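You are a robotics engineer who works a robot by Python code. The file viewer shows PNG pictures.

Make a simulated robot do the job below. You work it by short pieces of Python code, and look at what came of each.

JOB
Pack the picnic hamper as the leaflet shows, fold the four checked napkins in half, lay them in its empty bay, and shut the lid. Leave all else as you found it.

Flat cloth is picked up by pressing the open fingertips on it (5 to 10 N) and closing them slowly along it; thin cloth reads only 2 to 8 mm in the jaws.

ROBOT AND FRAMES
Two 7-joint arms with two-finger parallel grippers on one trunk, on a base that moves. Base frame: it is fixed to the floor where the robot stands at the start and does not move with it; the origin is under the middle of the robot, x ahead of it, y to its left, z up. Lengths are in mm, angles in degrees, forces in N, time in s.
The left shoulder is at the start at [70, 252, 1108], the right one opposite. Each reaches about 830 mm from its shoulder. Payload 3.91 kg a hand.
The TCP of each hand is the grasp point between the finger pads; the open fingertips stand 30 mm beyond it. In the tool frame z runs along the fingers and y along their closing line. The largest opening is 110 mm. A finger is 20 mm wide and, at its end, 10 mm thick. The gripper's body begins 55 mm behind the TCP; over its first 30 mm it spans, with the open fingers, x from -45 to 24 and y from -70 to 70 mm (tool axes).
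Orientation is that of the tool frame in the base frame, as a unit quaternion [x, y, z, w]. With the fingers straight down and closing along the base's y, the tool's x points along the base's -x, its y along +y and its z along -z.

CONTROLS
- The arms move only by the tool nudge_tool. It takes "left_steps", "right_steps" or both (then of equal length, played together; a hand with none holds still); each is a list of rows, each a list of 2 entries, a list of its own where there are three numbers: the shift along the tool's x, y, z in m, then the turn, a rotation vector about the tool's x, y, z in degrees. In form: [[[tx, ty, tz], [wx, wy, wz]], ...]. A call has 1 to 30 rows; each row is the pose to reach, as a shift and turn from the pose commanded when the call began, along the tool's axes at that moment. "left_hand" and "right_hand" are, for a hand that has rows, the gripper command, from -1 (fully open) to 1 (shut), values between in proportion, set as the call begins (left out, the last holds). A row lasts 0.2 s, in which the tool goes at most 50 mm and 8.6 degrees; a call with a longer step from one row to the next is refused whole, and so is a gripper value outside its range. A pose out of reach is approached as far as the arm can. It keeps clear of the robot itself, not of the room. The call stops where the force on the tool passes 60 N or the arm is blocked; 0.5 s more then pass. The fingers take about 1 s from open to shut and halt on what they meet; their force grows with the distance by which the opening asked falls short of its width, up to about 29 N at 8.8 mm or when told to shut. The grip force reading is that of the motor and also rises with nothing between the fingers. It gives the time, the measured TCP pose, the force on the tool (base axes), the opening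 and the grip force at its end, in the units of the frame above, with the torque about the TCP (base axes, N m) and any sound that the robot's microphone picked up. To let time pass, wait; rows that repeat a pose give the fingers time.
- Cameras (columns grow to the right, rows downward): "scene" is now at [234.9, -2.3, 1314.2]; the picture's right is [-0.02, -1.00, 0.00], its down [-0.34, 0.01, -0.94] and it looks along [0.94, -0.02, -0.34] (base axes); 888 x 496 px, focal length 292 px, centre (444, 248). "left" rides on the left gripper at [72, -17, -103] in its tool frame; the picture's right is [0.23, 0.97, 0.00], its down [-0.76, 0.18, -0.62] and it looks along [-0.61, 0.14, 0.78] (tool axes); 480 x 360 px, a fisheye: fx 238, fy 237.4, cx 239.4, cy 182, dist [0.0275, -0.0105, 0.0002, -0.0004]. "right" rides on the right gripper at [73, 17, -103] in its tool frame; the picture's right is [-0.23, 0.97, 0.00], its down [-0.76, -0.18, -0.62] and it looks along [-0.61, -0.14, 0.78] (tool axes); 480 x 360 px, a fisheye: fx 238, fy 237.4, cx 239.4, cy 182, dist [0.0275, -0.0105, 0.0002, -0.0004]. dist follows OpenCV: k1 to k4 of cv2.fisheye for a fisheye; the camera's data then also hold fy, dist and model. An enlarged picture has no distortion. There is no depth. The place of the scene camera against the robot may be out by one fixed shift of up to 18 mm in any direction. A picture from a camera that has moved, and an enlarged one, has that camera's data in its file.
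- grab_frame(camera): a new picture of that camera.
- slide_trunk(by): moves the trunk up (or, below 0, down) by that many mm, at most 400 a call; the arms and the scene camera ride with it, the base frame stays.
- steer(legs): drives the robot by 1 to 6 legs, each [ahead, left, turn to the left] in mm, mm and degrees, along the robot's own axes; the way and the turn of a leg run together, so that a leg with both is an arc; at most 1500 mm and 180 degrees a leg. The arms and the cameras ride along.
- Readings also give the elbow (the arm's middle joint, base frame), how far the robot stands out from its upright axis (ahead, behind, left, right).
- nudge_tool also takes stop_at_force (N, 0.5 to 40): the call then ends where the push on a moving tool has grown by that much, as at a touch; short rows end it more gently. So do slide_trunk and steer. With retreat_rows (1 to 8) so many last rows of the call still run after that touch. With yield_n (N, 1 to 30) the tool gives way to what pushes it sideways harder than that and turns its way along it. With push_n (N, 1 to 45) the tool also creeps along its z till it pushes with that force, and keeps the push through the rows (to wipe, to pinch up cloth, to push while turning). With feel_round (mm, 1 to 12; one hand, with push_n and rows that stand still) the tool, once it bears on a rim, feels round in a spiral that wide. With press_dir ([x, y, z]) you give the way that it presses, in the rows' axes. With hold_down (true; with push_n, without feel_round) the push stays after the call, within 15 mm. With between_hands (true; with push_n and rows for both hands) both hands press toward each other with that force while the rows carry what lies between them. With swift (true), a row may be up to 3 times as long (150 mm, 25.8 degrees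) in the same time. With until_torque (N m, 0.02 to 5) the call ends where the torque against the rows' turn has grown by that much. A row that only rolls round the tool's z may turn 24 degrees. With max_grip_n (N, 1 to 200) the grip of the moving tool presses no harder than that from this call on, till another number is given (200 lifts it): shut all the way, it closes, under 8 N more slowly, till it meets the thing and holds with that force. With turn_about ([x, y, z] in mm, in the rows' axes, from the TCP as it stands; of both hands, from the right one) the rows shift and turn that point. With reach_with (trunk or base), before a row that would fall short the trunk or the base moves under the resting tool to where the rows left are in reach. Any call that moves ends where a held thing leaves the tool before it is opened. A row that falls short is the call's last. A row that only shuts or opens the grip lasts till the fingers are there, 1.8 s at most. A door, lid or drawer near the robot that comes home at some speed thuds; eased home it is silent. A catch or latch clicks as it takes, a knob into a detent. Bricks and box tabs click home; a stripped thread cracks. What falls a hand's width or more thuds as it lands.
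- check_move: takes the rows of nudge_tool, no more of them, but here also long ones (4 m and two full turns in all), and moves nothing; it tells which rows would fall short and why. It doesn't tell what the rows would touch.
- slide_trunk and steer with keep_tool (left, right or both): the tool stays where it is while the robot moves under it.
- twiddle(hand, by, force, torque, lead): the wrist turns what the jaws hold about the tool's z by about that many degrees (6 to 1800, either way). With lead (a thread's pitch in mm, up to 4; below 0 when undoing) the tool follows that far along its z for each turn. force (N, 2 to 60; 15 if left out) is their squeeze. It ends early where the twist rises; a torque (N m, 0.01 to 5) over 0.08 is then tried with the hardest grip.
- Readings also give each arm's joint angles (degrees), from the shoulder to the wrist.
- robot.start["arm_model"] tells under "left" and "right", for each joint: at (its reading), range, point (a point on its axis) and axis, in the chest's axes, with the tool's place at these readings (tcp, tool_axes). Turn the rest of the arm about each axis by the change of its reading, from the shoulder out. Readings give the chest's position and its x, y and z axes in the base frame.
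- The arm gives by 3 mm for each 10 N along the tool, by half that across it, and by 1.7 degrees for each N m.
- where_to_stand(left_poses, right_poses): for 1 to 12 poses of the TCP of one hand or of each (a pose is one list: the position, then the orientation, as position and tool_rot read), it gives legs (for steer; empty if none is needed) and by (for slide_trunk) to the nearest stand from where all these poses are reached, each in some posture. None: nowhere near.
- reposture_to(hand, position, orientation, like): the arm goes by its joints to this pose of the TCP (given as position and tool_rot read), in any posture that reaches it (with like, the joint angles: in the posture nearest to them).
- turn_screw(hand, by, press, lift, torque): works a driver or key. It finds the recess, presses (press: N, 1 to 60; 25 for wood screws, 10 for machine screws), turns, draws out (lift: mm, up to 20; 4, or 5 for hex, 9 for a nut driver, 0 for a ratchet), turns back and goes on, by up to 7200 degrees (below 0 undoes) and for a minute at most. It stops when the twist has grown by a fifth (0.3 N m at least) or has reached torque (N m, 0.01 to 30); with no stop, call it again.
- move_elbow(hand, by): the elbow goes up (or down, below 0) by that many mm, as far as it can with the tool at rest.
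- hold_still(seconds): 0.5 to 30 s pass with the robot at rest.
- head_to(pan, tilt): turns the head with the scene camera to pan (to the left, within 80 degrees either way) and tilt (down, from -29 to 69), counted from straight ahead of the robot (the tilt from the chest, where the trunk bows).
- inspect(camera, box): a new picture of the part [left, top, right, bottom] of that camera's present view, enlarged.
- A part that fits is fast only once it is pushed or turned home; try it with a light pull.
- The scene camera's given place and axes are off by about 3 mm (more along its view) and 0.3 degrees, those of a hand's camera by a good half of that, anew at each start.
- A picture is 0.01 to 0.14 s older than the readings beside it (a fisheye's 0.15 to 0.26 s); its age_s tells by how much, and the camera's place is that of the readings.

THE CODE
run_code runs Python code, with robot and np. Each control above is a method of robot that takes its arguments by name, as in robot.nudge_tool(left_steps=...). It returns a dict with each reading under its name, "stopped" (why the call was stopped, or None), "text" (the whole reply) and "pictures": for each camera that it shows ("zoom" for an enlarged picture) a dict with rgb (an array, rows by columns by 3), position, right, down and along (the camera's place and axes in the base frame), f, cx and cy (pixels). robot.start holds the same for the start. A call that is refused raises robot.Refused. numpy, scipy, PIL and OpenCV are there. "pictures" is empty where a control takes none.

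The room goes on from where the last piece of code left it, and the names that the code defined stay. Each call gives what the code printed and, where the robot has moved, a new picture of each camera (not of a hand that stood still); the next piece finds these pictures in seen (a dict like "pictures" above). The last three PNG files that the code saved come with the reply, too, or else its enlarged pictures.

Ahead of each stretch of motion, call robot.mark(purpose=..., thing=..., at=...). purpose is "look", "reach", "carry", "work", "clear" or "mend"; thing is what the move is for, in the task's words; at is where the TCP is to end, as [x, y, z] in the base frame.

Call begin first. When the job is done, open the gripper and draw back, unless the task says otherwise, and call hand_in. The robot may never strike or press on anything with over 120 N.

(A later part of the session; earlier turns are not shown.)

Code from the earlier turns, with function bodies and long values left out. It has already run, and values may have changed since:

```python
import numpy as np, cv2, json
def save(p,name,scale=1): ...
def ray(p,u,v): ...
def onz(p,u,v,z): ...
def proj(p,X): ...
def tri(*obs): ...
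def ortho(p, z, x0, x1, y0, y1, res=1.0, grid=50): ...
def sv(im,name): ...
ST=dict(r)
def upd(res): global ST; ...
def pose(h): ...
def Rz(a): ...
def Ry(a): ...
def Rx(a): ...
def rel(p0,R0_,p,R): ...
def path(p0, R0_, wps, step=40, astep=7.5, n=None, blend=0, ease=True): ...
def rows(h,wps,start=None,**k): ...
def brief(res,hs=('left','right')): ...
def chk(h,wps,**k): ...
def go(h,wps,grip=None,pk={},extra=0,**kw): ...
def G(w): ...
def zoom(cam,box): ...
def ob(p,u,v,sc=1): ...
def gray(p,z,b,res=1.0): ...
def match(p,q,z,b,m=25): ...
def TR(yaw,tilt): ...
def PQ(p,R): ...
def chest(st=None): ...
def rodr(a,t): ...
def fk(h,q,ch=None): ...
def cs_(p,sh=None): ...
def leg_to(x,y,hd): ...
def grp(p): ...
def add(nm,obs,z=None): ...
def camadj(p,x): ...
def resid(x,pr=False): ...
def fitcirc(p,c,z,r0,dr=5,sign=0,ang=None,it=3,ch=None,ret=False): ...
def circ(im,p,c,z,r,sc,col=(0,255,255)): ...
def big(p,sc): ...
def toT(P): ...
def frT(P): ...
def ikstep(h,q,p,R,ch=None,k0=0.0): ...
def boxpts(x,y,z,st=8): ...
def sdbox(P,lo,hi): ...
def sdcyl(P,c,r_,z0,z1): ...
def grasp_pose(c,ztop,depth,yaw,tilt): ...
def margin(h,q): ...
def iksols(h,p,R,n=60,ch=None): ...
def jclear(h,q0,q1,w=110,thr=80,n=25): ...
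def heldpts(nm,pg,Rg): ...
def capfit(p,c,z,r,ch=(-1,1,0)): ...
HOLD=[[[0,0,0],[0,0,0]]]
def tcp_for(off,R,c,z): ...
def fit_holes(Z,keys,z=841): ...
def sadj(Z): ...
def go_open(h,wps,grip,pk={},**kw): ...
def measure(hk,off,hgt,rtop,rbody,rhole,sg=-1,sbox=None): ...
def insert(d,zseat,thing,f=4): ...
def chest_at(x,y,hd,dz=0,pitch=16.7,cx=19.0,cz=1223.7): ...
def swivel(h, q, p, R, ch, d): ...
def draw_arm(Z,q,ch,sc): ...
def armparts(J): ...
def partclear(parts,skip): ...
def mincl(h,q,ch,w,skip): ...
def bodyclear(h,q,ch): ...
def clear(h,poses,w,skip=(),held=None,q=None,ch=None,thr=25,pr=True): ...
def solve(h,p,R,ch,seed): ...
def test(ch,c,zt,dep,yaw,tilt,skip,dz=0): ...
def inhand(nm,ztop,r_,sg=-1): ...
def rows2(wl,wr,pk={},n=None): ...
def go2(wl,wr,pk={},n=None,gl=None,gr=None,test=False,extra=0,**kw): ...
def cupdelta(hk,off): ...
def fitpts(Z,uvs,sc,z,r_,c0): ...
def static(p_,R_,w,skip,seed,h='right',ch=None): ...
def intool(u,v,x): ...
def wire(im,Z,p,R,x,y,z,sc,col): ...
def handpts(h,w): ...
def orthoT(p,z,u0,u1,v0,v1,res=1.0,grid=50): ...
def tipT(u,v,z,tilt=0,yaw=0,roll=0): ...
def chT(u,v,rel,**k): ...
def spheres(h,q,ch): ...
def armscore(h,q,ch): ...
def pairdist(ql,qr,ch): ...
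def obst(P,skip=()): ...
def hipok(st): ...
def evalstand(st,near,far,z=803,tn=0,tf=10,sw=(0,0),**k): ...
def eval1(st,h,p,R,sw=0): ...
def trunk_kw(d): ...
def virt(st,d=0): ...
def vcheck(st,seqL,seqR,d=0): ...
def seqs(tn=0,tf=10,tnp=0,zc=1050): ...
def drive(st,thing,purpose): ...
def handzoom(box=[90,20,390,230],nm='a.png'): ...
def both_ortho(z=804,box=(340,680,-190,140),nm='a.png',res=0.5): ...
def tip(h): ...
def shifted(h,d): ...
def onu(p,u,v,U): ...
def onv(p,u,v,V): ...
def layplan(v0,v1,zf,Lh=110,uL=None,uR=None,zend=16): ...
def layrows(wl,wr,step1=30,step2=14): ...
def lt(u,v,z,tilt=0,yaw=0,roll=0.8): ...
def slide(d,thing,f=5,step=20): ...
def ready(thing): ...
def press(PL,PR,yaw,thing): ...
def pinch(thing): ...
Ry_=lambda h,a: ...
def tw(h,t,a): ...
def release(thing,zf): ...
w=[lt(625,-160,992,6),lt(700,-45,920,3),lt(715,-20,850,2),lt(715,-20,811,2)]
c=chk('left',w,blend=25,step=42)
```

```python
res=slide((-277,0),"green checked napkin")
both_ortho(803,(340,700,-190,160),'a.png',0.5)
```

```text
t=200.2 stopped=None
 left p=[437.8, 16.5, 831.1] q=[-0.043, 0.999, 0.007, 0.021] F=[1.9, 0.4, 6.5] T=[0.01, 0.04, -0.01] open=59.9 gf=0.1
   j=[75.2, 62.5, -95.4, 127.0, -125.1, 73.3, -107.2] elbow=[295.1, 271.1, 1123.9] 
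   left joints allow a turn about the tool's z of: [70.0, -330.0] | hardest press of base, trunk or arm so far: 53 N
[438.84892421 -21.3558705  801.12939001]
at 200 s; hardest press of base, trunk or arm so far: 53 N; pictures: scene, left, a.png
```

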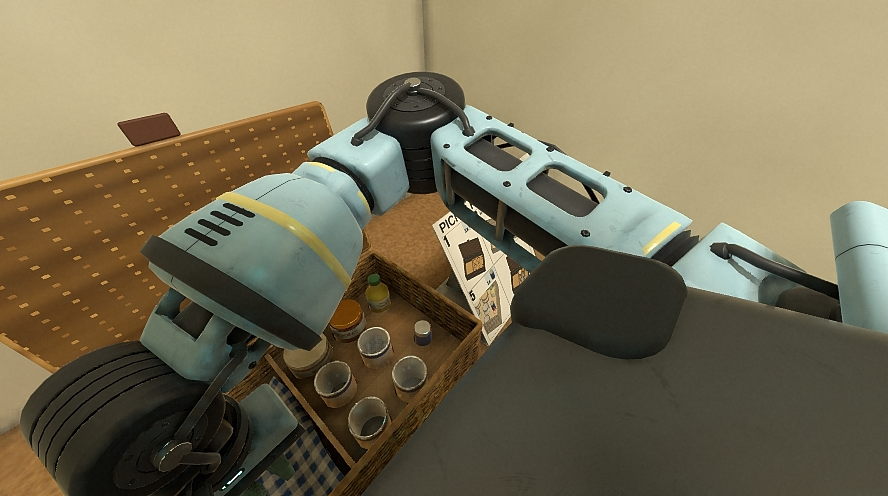

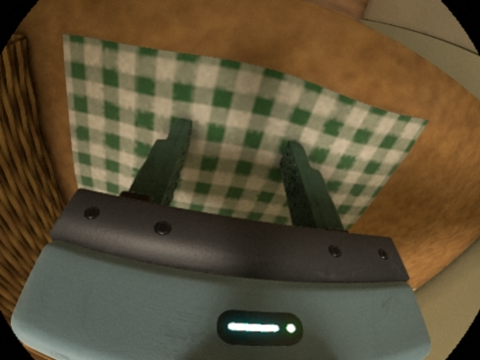

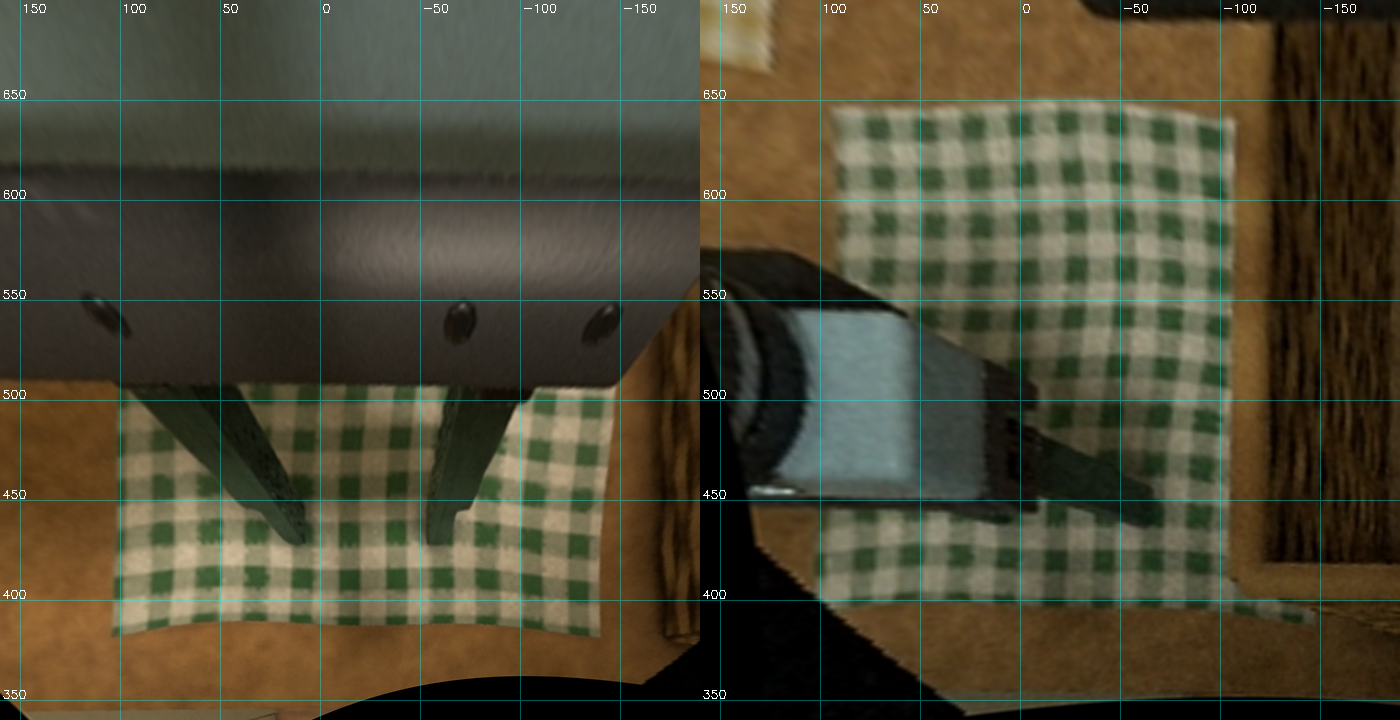

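```python
ready("green checked napkin")
```

```text
7 rows; ik err 0.1 margin 15 (4, 0) q [92, 53, -85, 109, -107, 83, -122] elbow [360.0, 242.0, 1169.0] {'fing/table': (19, 0)}
4 rows; ik err 0.2 margin 18 (2, 3) q [115, -5, -100, 105, -84, 77, -74] elbow [505.0, -449.0, 1266.0] {}
83.11068849184558
7 every row is in reach
t=202.4 stopped=None
 left p=[596.5, 22.3, 955.5] q=[-0.044, 0.997, 0.009, 0.065] F=[-0.2, -0.4, 0.0] T=[0.05, -0.02, 0.01] open=59.9 gf=0.1
   j=[92.2, 53.1, -85.1, 108.2, -106.8, 83.0, -122.3] elbow=[361.1, 241.1, 1167.9]
 right p=[423.9, -158.7, 1010.2] q=[-0.044, 0.999, 0.001, -0.002] F=[0.3, -0.1, -0.1] T=[0.02, 0.04, -0.01] open=46.1 gf=0.1
   j=[114.8, -4.3, -100.0, 105.3, -84.4, 77.5, -73.8] elbow=[505.9, -450.1, 1263.0] 
   left joints allow a turn about the tool's z of: [50.0, -300.0] | right joints allow a turn about the tool's z of: [250.0, -90.0] | hardest press of base, trunk or arm so far: 53 N
t=206.8 stopped=None
 left p=[596.5, 21.9, 955.0] q=[-0.046, 0.997, 0.007, 0.065] F=[0.3, -0.2, 0.0] T=[0.02, 0.06, -0.02] open=59.9 gf=0.2
   j=[92.7, 26.6, -85.7, 99.5, -109.7, 88.7, -105.3] elbow=[437.0, 295.1, 1148.9]
 right p=[408.5, 16.6, 1009.8] q=[-0.044, 0.999, 0.001, -0.002] F=[0.6, 0.2, -0.7] T=[-0.01, 0.07, -0.02] open=46.1 gf=0.1
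   j=[114.7, -4.3, -100.0, 105.3, -84.4, 77.4, -73.8] elbow=[490.9, -275.2, 1262.9] 
   hardest press of base, trunk or arm so far: 53 N
stand [ 107.6 -108.3    0. ] -1.9 [600.04367885 -29.91317975 925.25633772] [408.27502286 -19.00115482 979.80030002] [ 461.05674275  255.88999583 1148.9       ]
at 207 s; hardest press of base, trunk or arm so far: 53 N; pictures: scene, right, left, a.png
```

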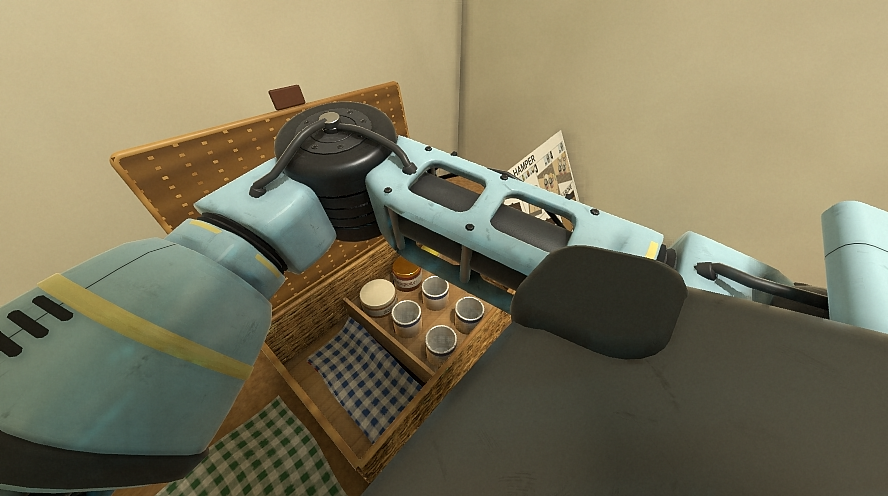

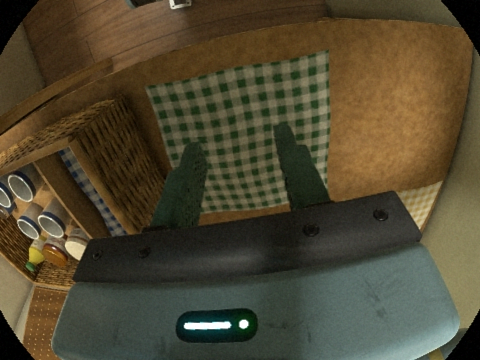

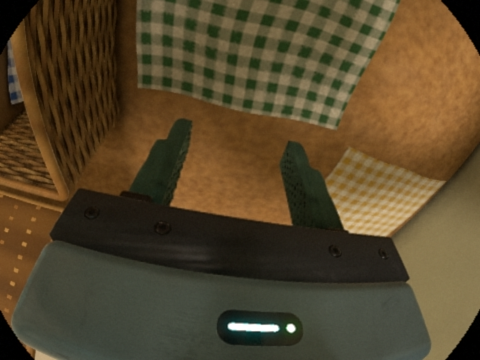

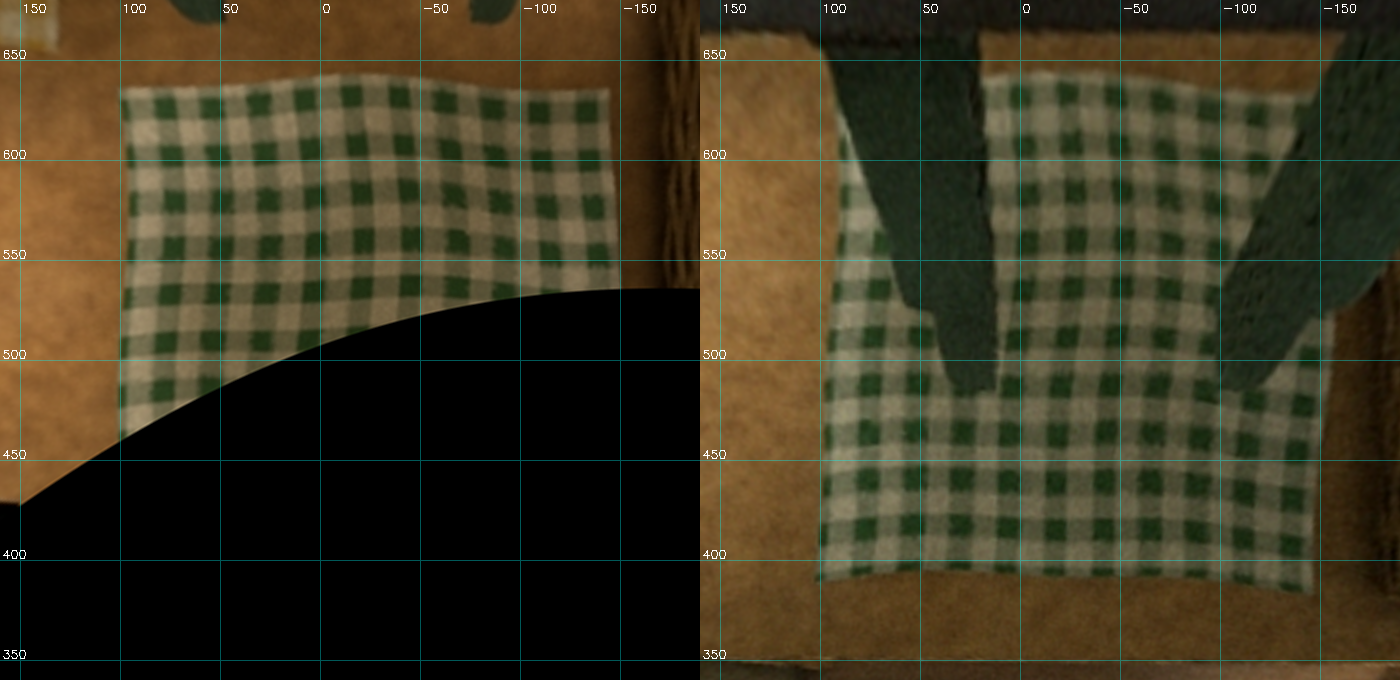

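```python
press((621,-23),(412,-22),0,"green checked napkin")
```

```text
4 rows; ik err 0.2 margin 29 (6, 0) q [84, 24, -91, 87, -118, 77, -111] elbow [427.0, 278.0, 1097.0] {'fing/table': (6, 3)}
6 rows; ik err 0.2 margin 15 (2, 5) q [99, -8, -117, 96, -101, 65, -74] elbow [484.0, -255.0, 1165.0] {'fing/table': (9, 5)}
44.432375207116806
6 every row is in reach
t=208.5 stopped=None
 left p=[616.2, 30.2, 839.1] q=[-0.041, 0.997, 0.012, 0.071] F=[-0.4, -0.7, -0.2] T=[0.09, -0.05, 0.0] open=46.1 gf=0.1
   j=[83.8, 23.5, -91.4, 86.9, -118.6, 76.7, -110.9] elbow=[427.0, 278.1, 1097.9]
 right p=[412.5, 13.8, 840.4] q=[-0.043, 0.999, 0.0, -0.002] F=[0.2, -0.2, -0.7] T=[0.04, 0.02, -0.01] open=46.1 gf=0.2
   j=[98.3, -8.0, -116.4, 95.3, -100.9, 65.8, -74.4] elbow=[482.9, -257.1, 1160.9] 
   left joints allow a turn about the tool's z of: [60.0, -310.0] | right joints allow a turn about the tool's z of: [280.0, -100.0] | hardest press of base, trunk or arm so far: 53 N
t=209.8 stopped=None
 left p=[618.4, 30.1, 831.3] q=[-0.041, 0.997, 0.008, 0.069] F=[-2.3, 0.6, 9.7] T=[-0.06, 0.1, -0.03] open=45.7 gf=0.0
   j=[83.0, 23.1, -91.5, 85.1, -118.6, 75.4, -111.8] elbow=[425.8, 275.0, 1094.2]
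 right p=[412.2, 14.5, 834.1] q=[-0.042, 0.999, 0.001, -0.001] F=[1.2, -2.3, 8.0] T=[0.09, -0.01, -0.02] open=46.1 gf=0.0
   j=[97.5, -8.2, -117.0, 94.5, -101.5, 65.3, -74.6] elbow=[482.0, -255.9, 1156.8] 
   left joints allow a turn about the tool's z of: [60.0, -310.0] | right joints allow a turn about the tool's z of: [280.0, -100.0] | hardest press of base, trunk or arm so far: 53 N
[622.81682491 -23.6239931  801.58935098] [411.83798165 -21.41811419 804.10012003]
at 210 s; hardest press of base, trunk or arm so far: 53 N; pictures: scene, right, left, a.png
```

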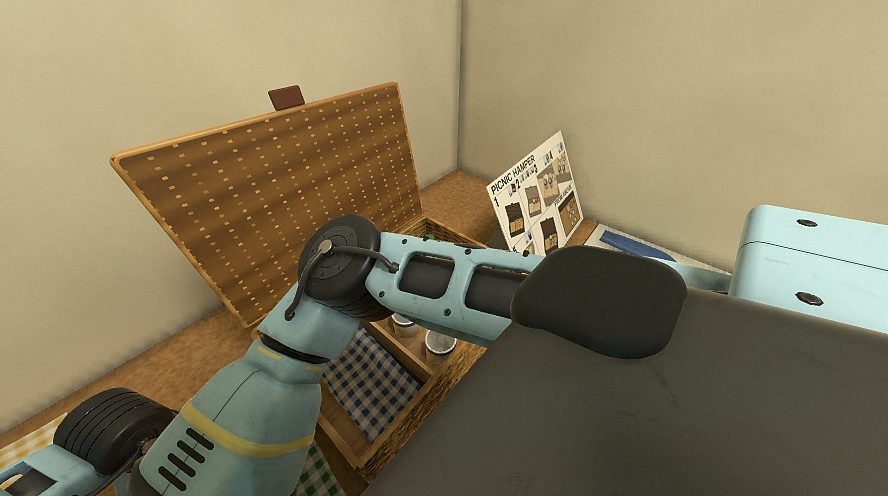

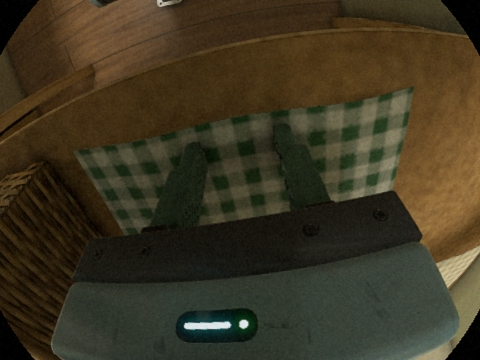

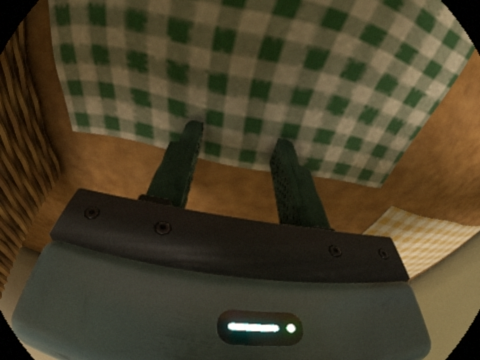

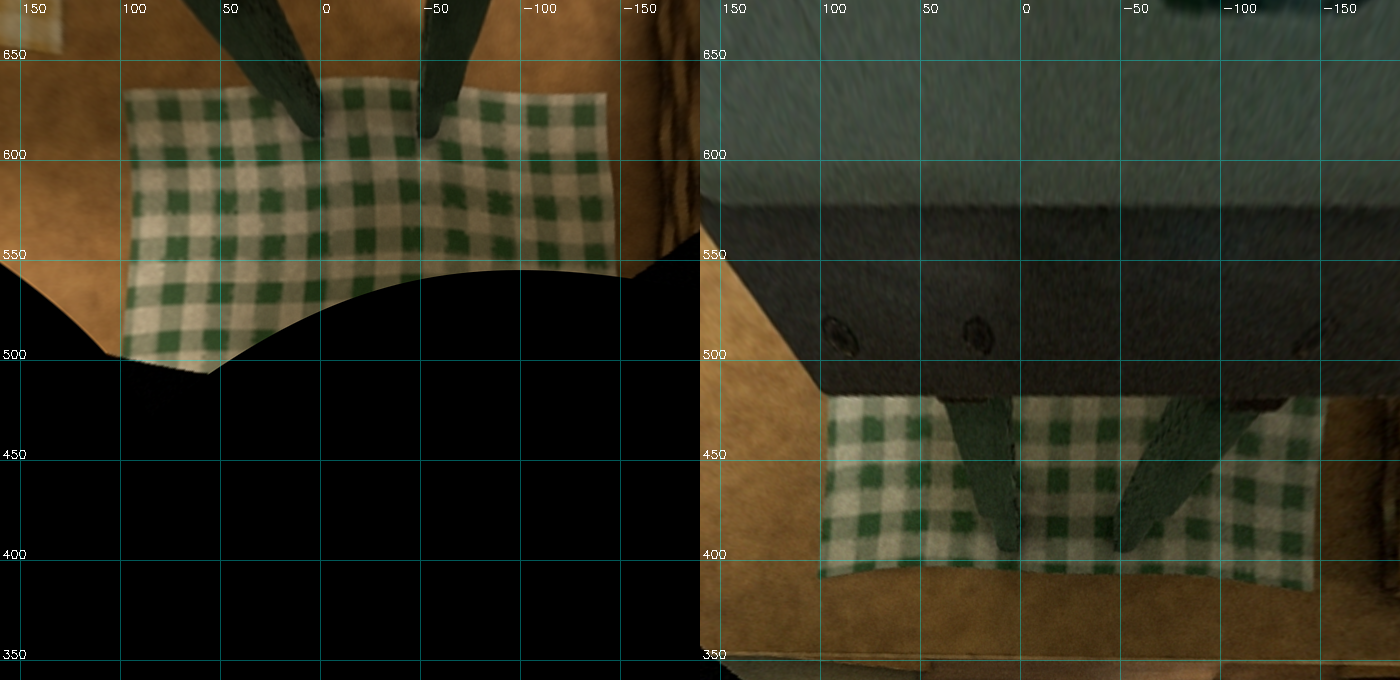

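```python
robot.mark(purpose="work",thing="green checked napkin, pinch",at=[float(x) for x in ST['right_position']])
a=[[[0,0,0],[0.35,0,0]]]*2; b=[[[0,0,0],[-0.2,0,0]]]*2
res=upd(robot.nudge_tool(left_steps=a,right_steps=b,push_n=7)); brief(res); print(tip('left'),tip('right'))
for h in('left','right'):
    F=np.array(res[h+'_force'] if h+'_force' in res else [0,0,0]); print(h,[k for k in res if k.startswith(h)][:12])
```

```text
t=210.5 stopped=None
 left p=[618.3, 30.1, 831.3] q=[-0.041, 0.997, 0.008, 0.069] F=[-1.2, 1.0, 7.2] T=[0.03, 0.05, -0.01] open=45.9 gf=0.0
   j=[83.1, 23.1, -91.5, 85.2, -118.6, 75.4, -111.8] elbow=[427.2, 275.1, 1093.0]
 right p=[412.2, 14.5, 834.1] q=[-0.042, 0.999, 0.001, -0.002] F=[0.9, -1.5, 4.4] T=[0.07, -0.01, -0.01] open=46.1 gf=0.0
   j=[97.6, -8.2, -116.9, 94.6, -101.5, 65.3, -74.5] elbow=[482.0, -255.9, 1156.8] 
   left joints allow a turn about the tool's z of: [60.0, -310.0] | right joints allow a turn about the tool's z of: [280.0, -100.0] | hardest press of base, trunk or arm so far: 53 N
[622.71720544 -23.61527752 801.58935098] [411.77803649 -21.41540005 804.10030007]
left ['left_position', 'left_tool_rot', 'left_wrist_force', 'left_wrist_torque', 'left_opening', 'left_finger_force', 'left_joint angles', 'left_elbow', "left joints allow a turn about the tool's z of"]
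right ['right_position', 'right_tool_rot', 'right_wrist_force', 'right_wrist_torque', 'right_opening', 'right_finger_force', 'right_joint angles', 'right_elbow', "right joints allow a turn about the tool's z of"]
at 211 s; hardest press of base, trunk or arm so far: 53 N; pictures: scene
```

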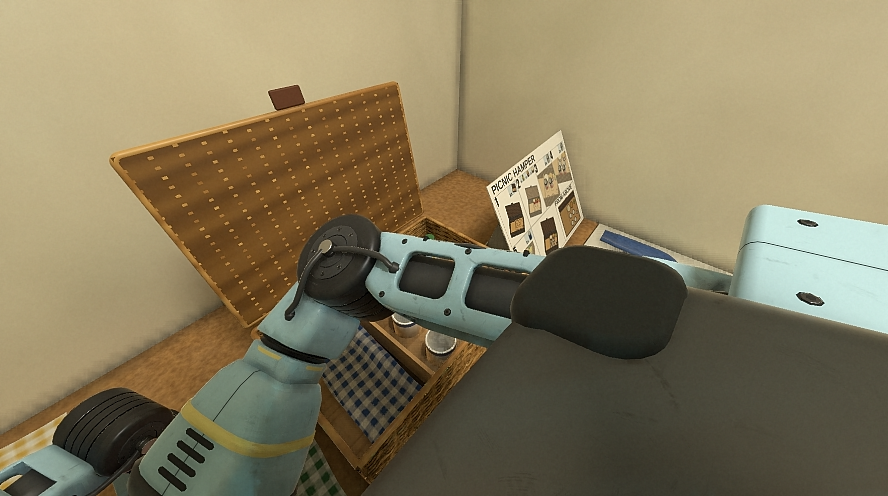

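```python
pinch("green checked napkin"); print(tip('left'),tip('right'))
```

```text
t=214.5 stopped=None
 left p=[618.4, 30.0, 831.3] q=[-0.04, 0.997, 0.009, 0.07] F=[-0.8, -1.1, 5.4] T=[0.01, 0.07, 0.0] open=2.2 gf=9.5
   j=[83.1, 23.1, -91.6, 85.3, -118.7, 75.4, -111.8] elbow=[427.2, 275.1, 1093.9]
 right p=[412.3, 14.6, 834.1] q=[-0.045, 0.999, 0.003, 0.002] F=[1.6, 0.2, 6.5] T=[0.0, 0.04, -0.01] open=2.2 gf=11.3
   j=[97.7, -8.2, -117.0, 94.8, -102.0, 65.2, -74.4] elbow=[482.0, -255.9, 1156.8] 
   left joints allow a turn about the tool's z of: [60.0, -310.0] | right joints allow a turn about the tool's z of: [280.0, -100.0] | hardest press of base, trunk or arm so far: 53 N
[622.8705032  -23.6708526  801.59868378] [412.13104053 -21.21510405 804.10077997]
at 215 s; hardest press of base, trunk or arm so far: 53 N; pictures: scene, right, left, a.png
```

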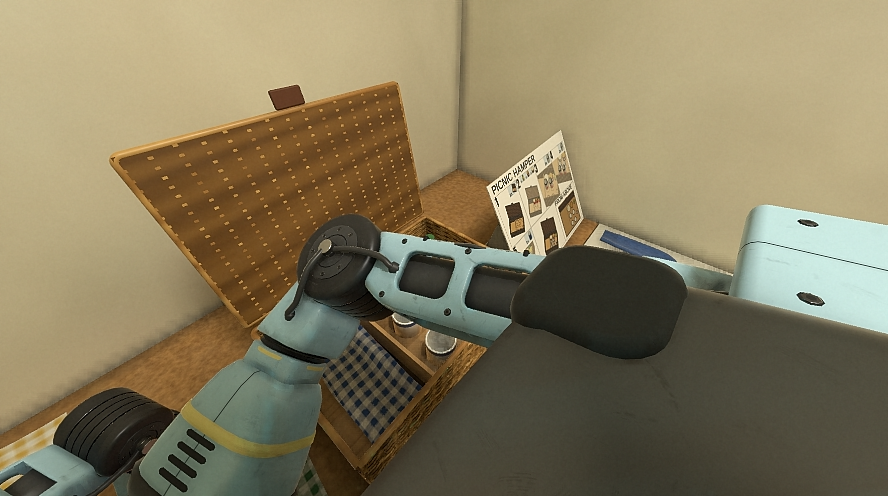

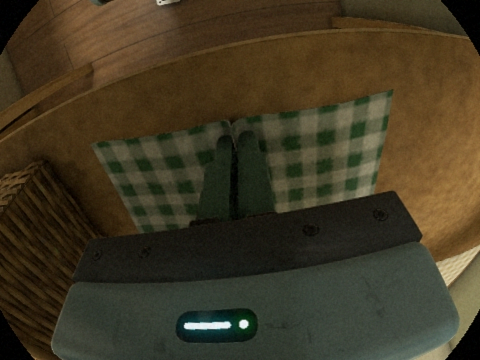

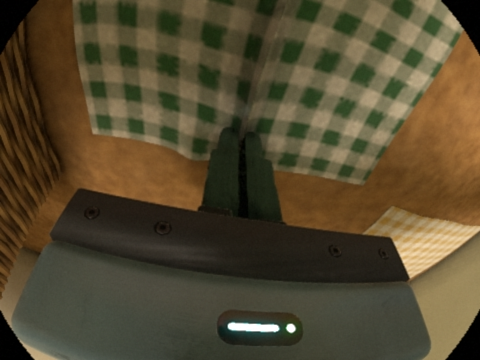

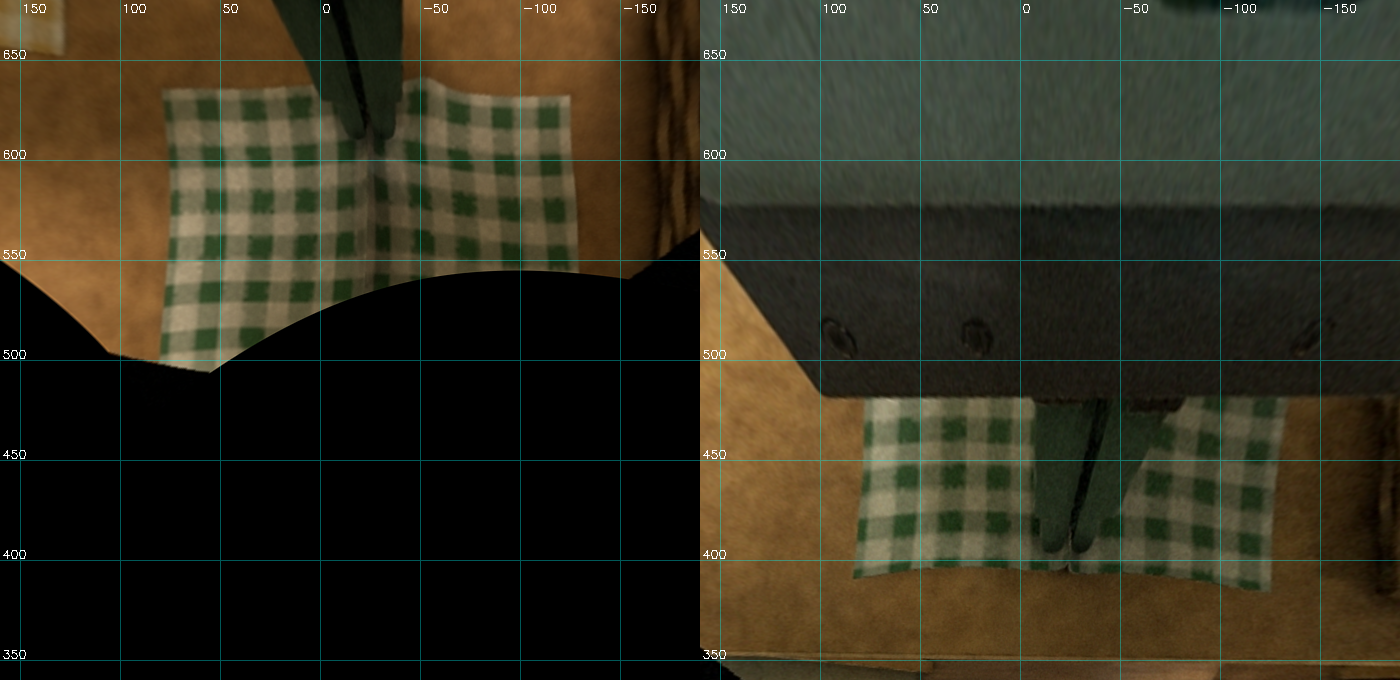

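```python
def liftfold(thing,yaw=0):
    sp=np.linalg.norm((tip('left')-tip('right'))[:2])
    wl=[shifted('left',[0,0,120]),tw('left',[641,-33,1058],yaw)]; wr=[shifted('right',[0,0,120]),tw('right',[641-sp+0.5,-33,1058],yaw)]
    ql=clear('left',path(*pose('left'),wl,blend=30),3,thr=30); qr=clear('right',path(*pose('right'),wr,blend=30),3,thr=30); print(pairdist(ql,qr,chest()))
    if not go2(wl,wr,dict(step=30,blend=30),test=True): return
    robot.mark(purpose="work",thing=thing+", fold in half",at=[float(x) for x in wr[-1][0]])
    res=go2(wl,wr,dict(step=30,blend=30),gl=1,gr=1,max_grip_n=20); print(tip('left'),tip('right'))
liftfold("green checked napkin")
```

```text
8 rows; ik err 0.2 margin 17 (6, 7) q [105, 23, -79, 90, -99, 98, -113] elbow [452.0, 276.0, 1219.0] {'fing/table': (20, 0)}
8 rows; ik err 0.2 margin 15 (2, 0) q [121, 0, -92, 104, -77, 84, -79] elbow [487.0, -299.0, 1301.0] {'fing/table': (24, 0)}
45.70593858334314
10 every row is in reach
t=217.0 stopped=None
 left p=[637.1, 23.6, 1083.8] q=[-0.041, 0.997, 0.006, 0.07] F=[0.3, -0.5, 0.2] T=[0.07, 0.06, 0.0] open=2.2 gf=17.9
   j=[105.0, 23.5, -78.9, 91.0, -99.0, 97.9, -112.2] elbow=[452.0, 278.8, 1217.1]
 right p=[432.9, 4.7, 1085.2] q=[-0.045, 0.999, 0.003, 0.0] F=[0.0, 0.4, -0.8] T=[-0.04, -0.01, -0.02] open=2.2 gf=17.0
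   j=[120.5, 0.0, -92.4, 103.7, -77.0, 84.1, -79.4] elbow=[488.0, -299.1, 1298.1] 
   left joints allow a turn about the tool's z of: [60.0, -290.0] | right joints allow a turn about the tool's z of: [270.0, -90.0] | hardest press of base, trunk or arm so far: 53 N
[ 640.93294022  -31.85140293 1054.09597472] [ 431.6699197   -32.86777056 1055.20053998]
at 217 s; hardest press of base, trunk or arm so far: 53 N; pictures: scene, right, left
```

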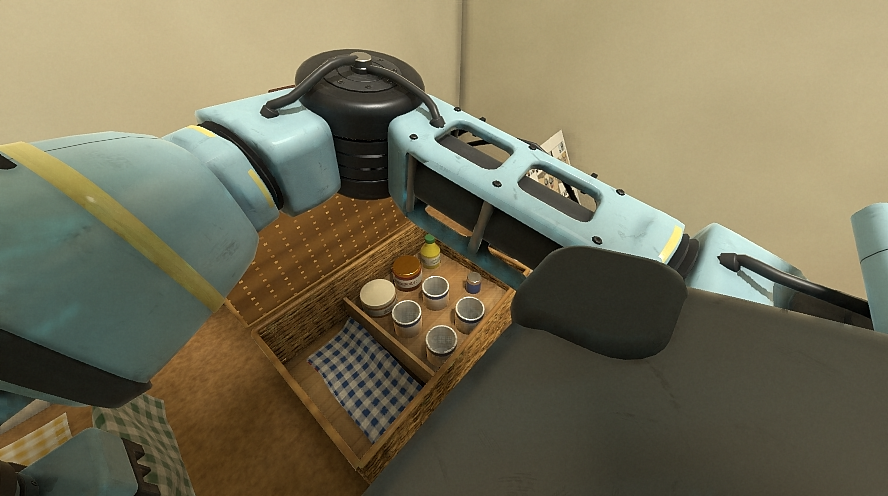

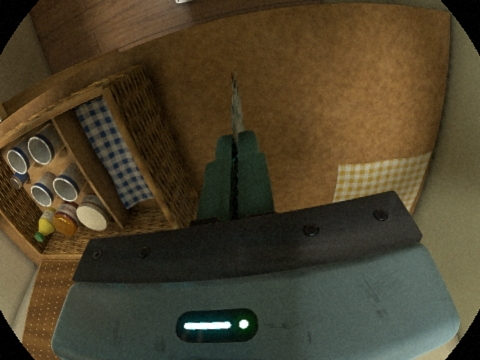

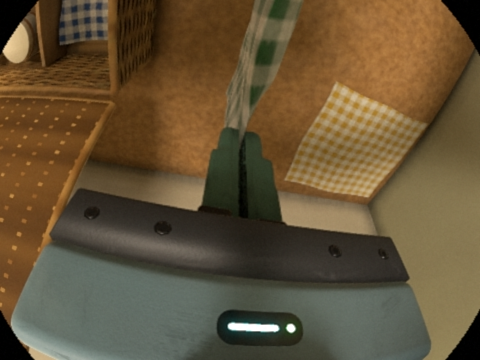

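```python
res=drive((110,-280,-2),"green checked napkin","carry"); print(tip('left'),tip('right'))
wl,wr=layplan(-206,-307,815,uL=640,uR=430.5)
a,b=layrows(wl,wr); c=robot.check_move(left_steps=a,right_steps=b); print(len(a),c['text'])
ql=clear('left',path(*pose('left'),wl),3,thr=20); qr=clear('right',path(*pose('right'),wr),3,thr=20); print(pairdist(ql,qr,chest()))
both_ortho(815,(360,720,-400,-140),'a.png',0.45)
```

```text
t=219.7 stopped=None
 left p=[654.6, -149.3, 1084.0] q=[-0.04, 0.997, 0.006, 0.07] F=[-0.4, -0.5, 0.2] T=[0.07, -0.02, -0.01] open=2.2 gf=16.3
   j=[105.0, 23.5, -78.9, 90.8, -99.0, 97.9, -112.3] elbow=[470.0, 106.1, 1216.9]
 right p=[450.0, -168.5, 1084.7] q=[-0.045, 0.999, 0.003, 0.0] F=[-0.1, -0.4, -0.6] T=[0.05, -0.03, -0.01] open=2.2 gf=17.5
   j=[120.4, 0.0, -92.5, 103.8, -77.0, 84.1, -79.3] elbow=[505.0, -471.9, 1297.9] 
   hardest press of base, trunk or arm so far: 53 N
stand [ 110.5 -278.6    0. ] -2.1 [560.0, 280.0, 420.0, 310.0]
[ 643.29745215 -205.62289145 1054.29599868] [ 433.60947439 -206.89905547 1054.70053998]
16 every row is in reach
8 rows; ik err 0.2 margin 19 (6, 0) q [87, 6, -91, 70, -116, 78, -111] elbow [472.0, 3.0, 1106.0] {'body/hB': (3, 7), 'body/lid': (11, 6), 'fing/hL': (12, 2), 'wrist/hB': (15, 7), 'wrist/lid': (19, 7)}
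8 rows; ik err 0.1 margin 21 (2, 2) q [103, 11, -117, 113, -105, 65, -77] elbow [515.0, -542.0, 1184.0] {'wrist/hF': (1, 7), 'cam/hF': (7, 7), 'fing/hL': (13, 2), 'body/hF': (15, 6)}
44.28598381310147
at 220 s; hardest press of base, trunk or arm so far: 53 N; pictures: scene, right, left, a.png
```

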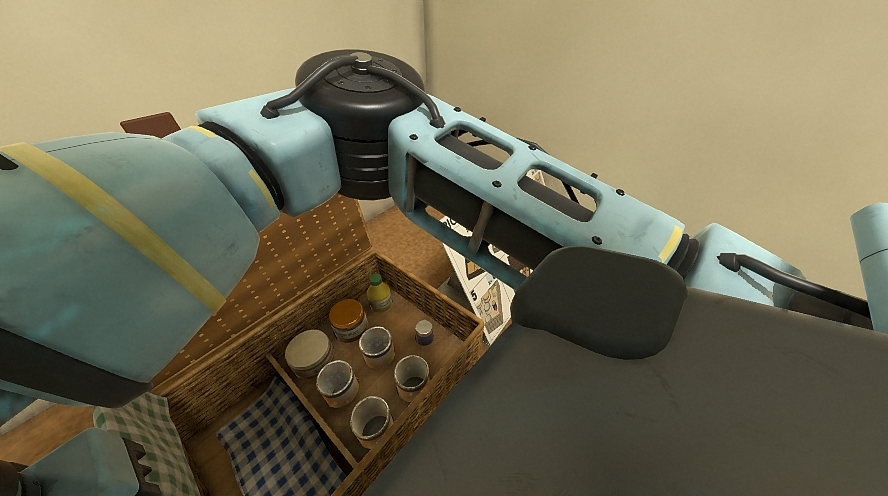

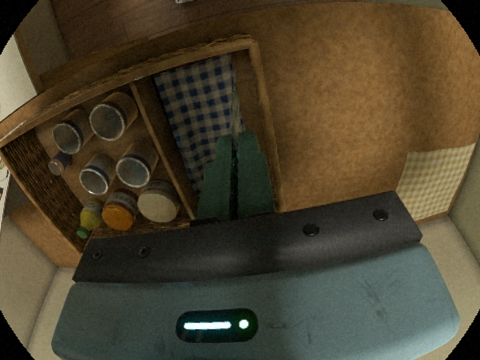

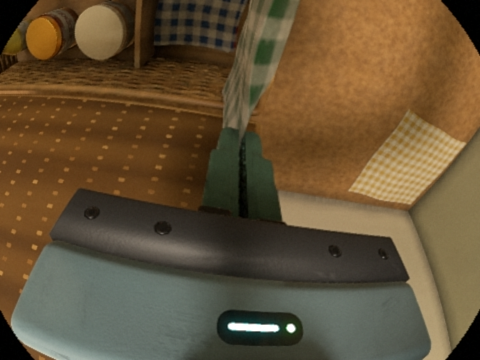

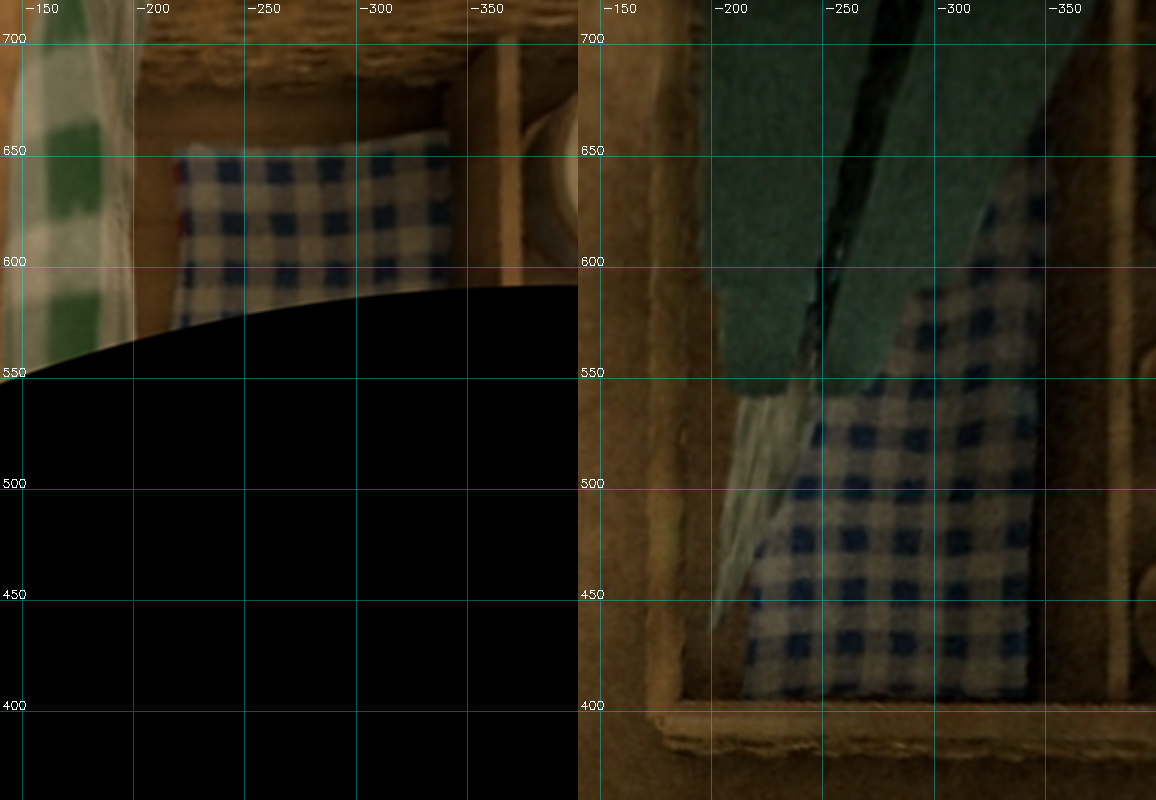

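```python
wl,wr=layplan(-207,-306,815,uL=640,uR=430.5)
a,b=layrows(wl,wr)
robot.mark(purpose="carry",thing="green checked napkin, into the empty bay",at=[float(x) for x in wr[-1][0]])
res=upd(robot.nudge_tool(left_steps=a,right_steps=b)); brief(res); print(tip('left'),tip('right'))
both_ortho(817,(360,720,-400,-140),'a.png',0.45)
```

```text
t=224.1 stopped=None
 left p=[660.5, -249.7, 860.9] q=[-0.04, 0.997, 0.006, 0.072] F=[-0.4, -0.2, -0.1] T=[0.0, -0.02, 0.0] open=2.2 gf=16.8
   j=[87.0, 5.8, -90.9, 70.6, -115.6, 78.3, -110.5] elbow=[472.9, 5.1, 1105.9]
 right p=[455.5, -267.8, 861.1] q=[-0.042, 0.999, 0.002, 0.001] F=[0.1, 0.1, -0.4] T=[-0.01, -0.01, -0.01] open=2.2 gf=17.6
   j=[102.7, 11.3, -117.1, 112.8, -105.5, 66.1, -76.2] elbow=[515.8, -540.9, 1182.1] 
   left joints allow a turn about the tool's z of: [60.0, -300.0] | right joints allow a turn about the tool's z of: [280.0, -100.0] | hardest press of base, trunk or arm so far: 53 N
[ 640.54287628 -306.16074464  831.21294057] [ 430.49175106 -306.36320464  831.10030007]
at 224 s; hardest press of base, trunk or arm so far: 53 N; pictures: scene, right, left, a.png
```

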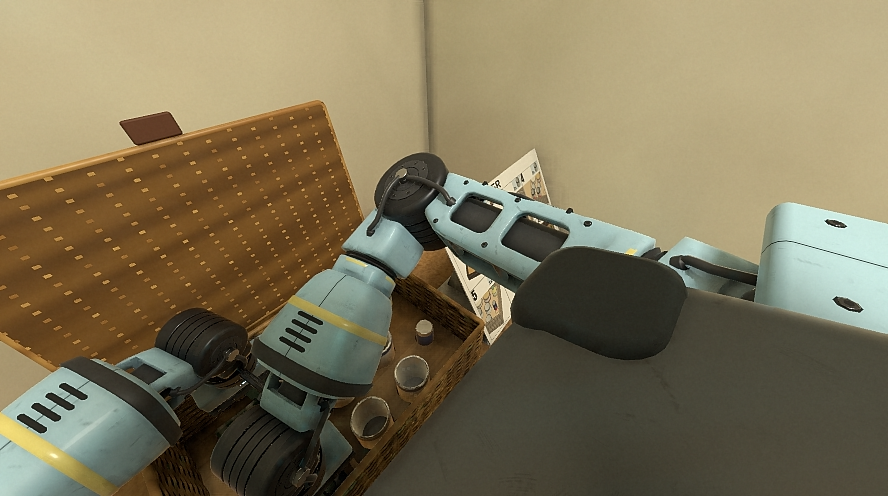

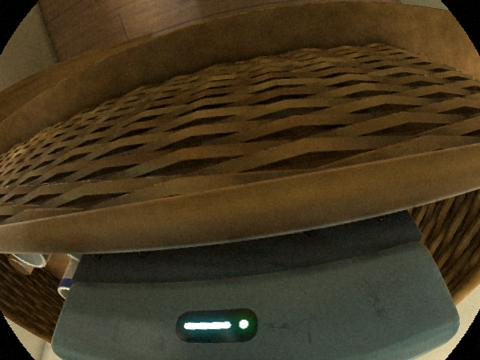

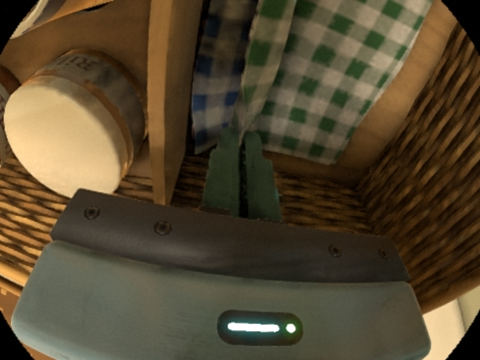

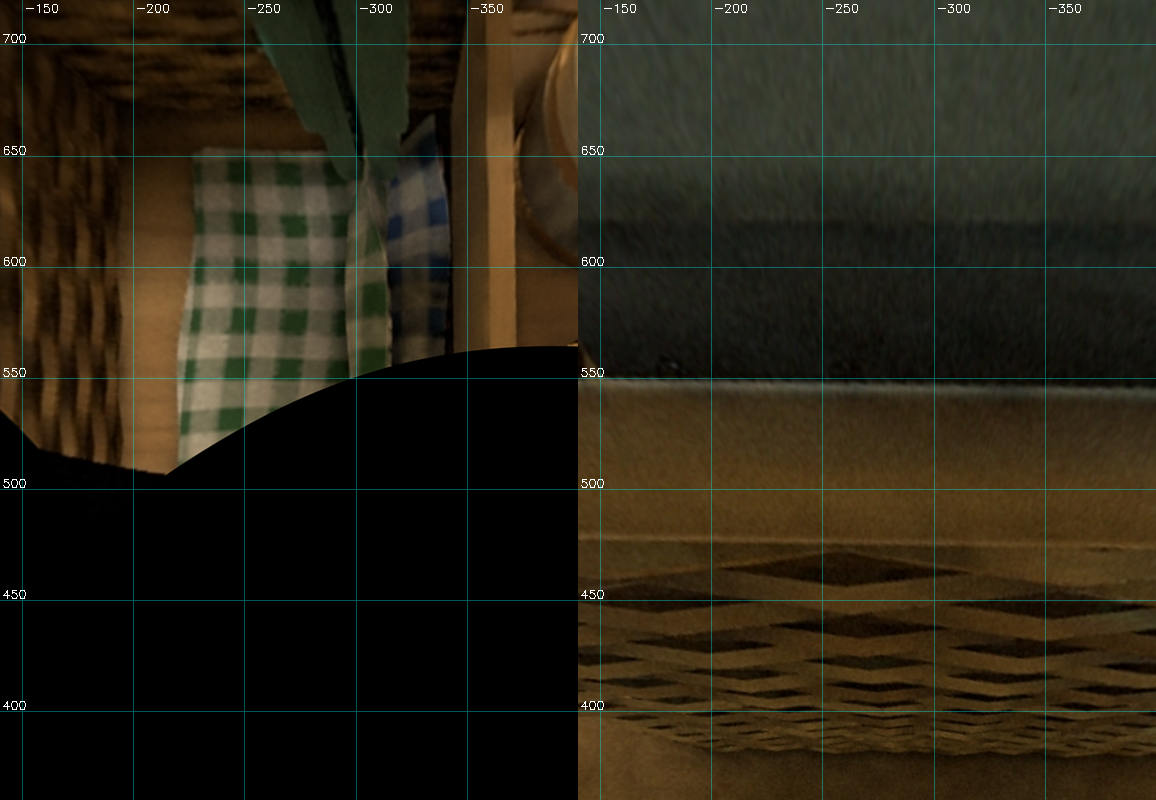

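```python
release("green checked napkin",818)
```

```text
t=226.8 stopped=None
 left p=[652.9, -228.1, 1011.0] q=[-0.04, 0.997, 0.006, 0.07] F=[-0.5, -0.2, 0.1] T=[0.03, -0.07, -0.01] open=18.2 gf=0.1
   j=[99.4, 12.1, -83.6, 84.0, -105.3, 92.1, -107.4] elbow=[486.0, 41.8, 1181.0]
 right p=[455.4, -245.6, 1011.5] q=[-0.044, 0.999, 0.003, 0.001] F=[0.1, 0.0, -0.6] T=[0.0, 0.01, -0.01] open=18.2 gf=0.1
   j=[116.7, 11.9, -102.3, 117.5, -86.0, 76.2, -78.0] elbow=[513.0, -542.0, 1271.0] 
   left joints allow a turn about the tool's z of: [60.0, -290.0] | right joints allow a turn about the tool's z of: [250.0, -90.0] | hardest press of base, trunk or arm so far: 53 N
[ 634.73604863 -283.97486889  981.29599868] [ 432.32934317 -284.17890186  981.50060003]
at 227 s; hardest press of base, trunk or arm so far: 53 N; pictures: scene, right, left, a.png
```

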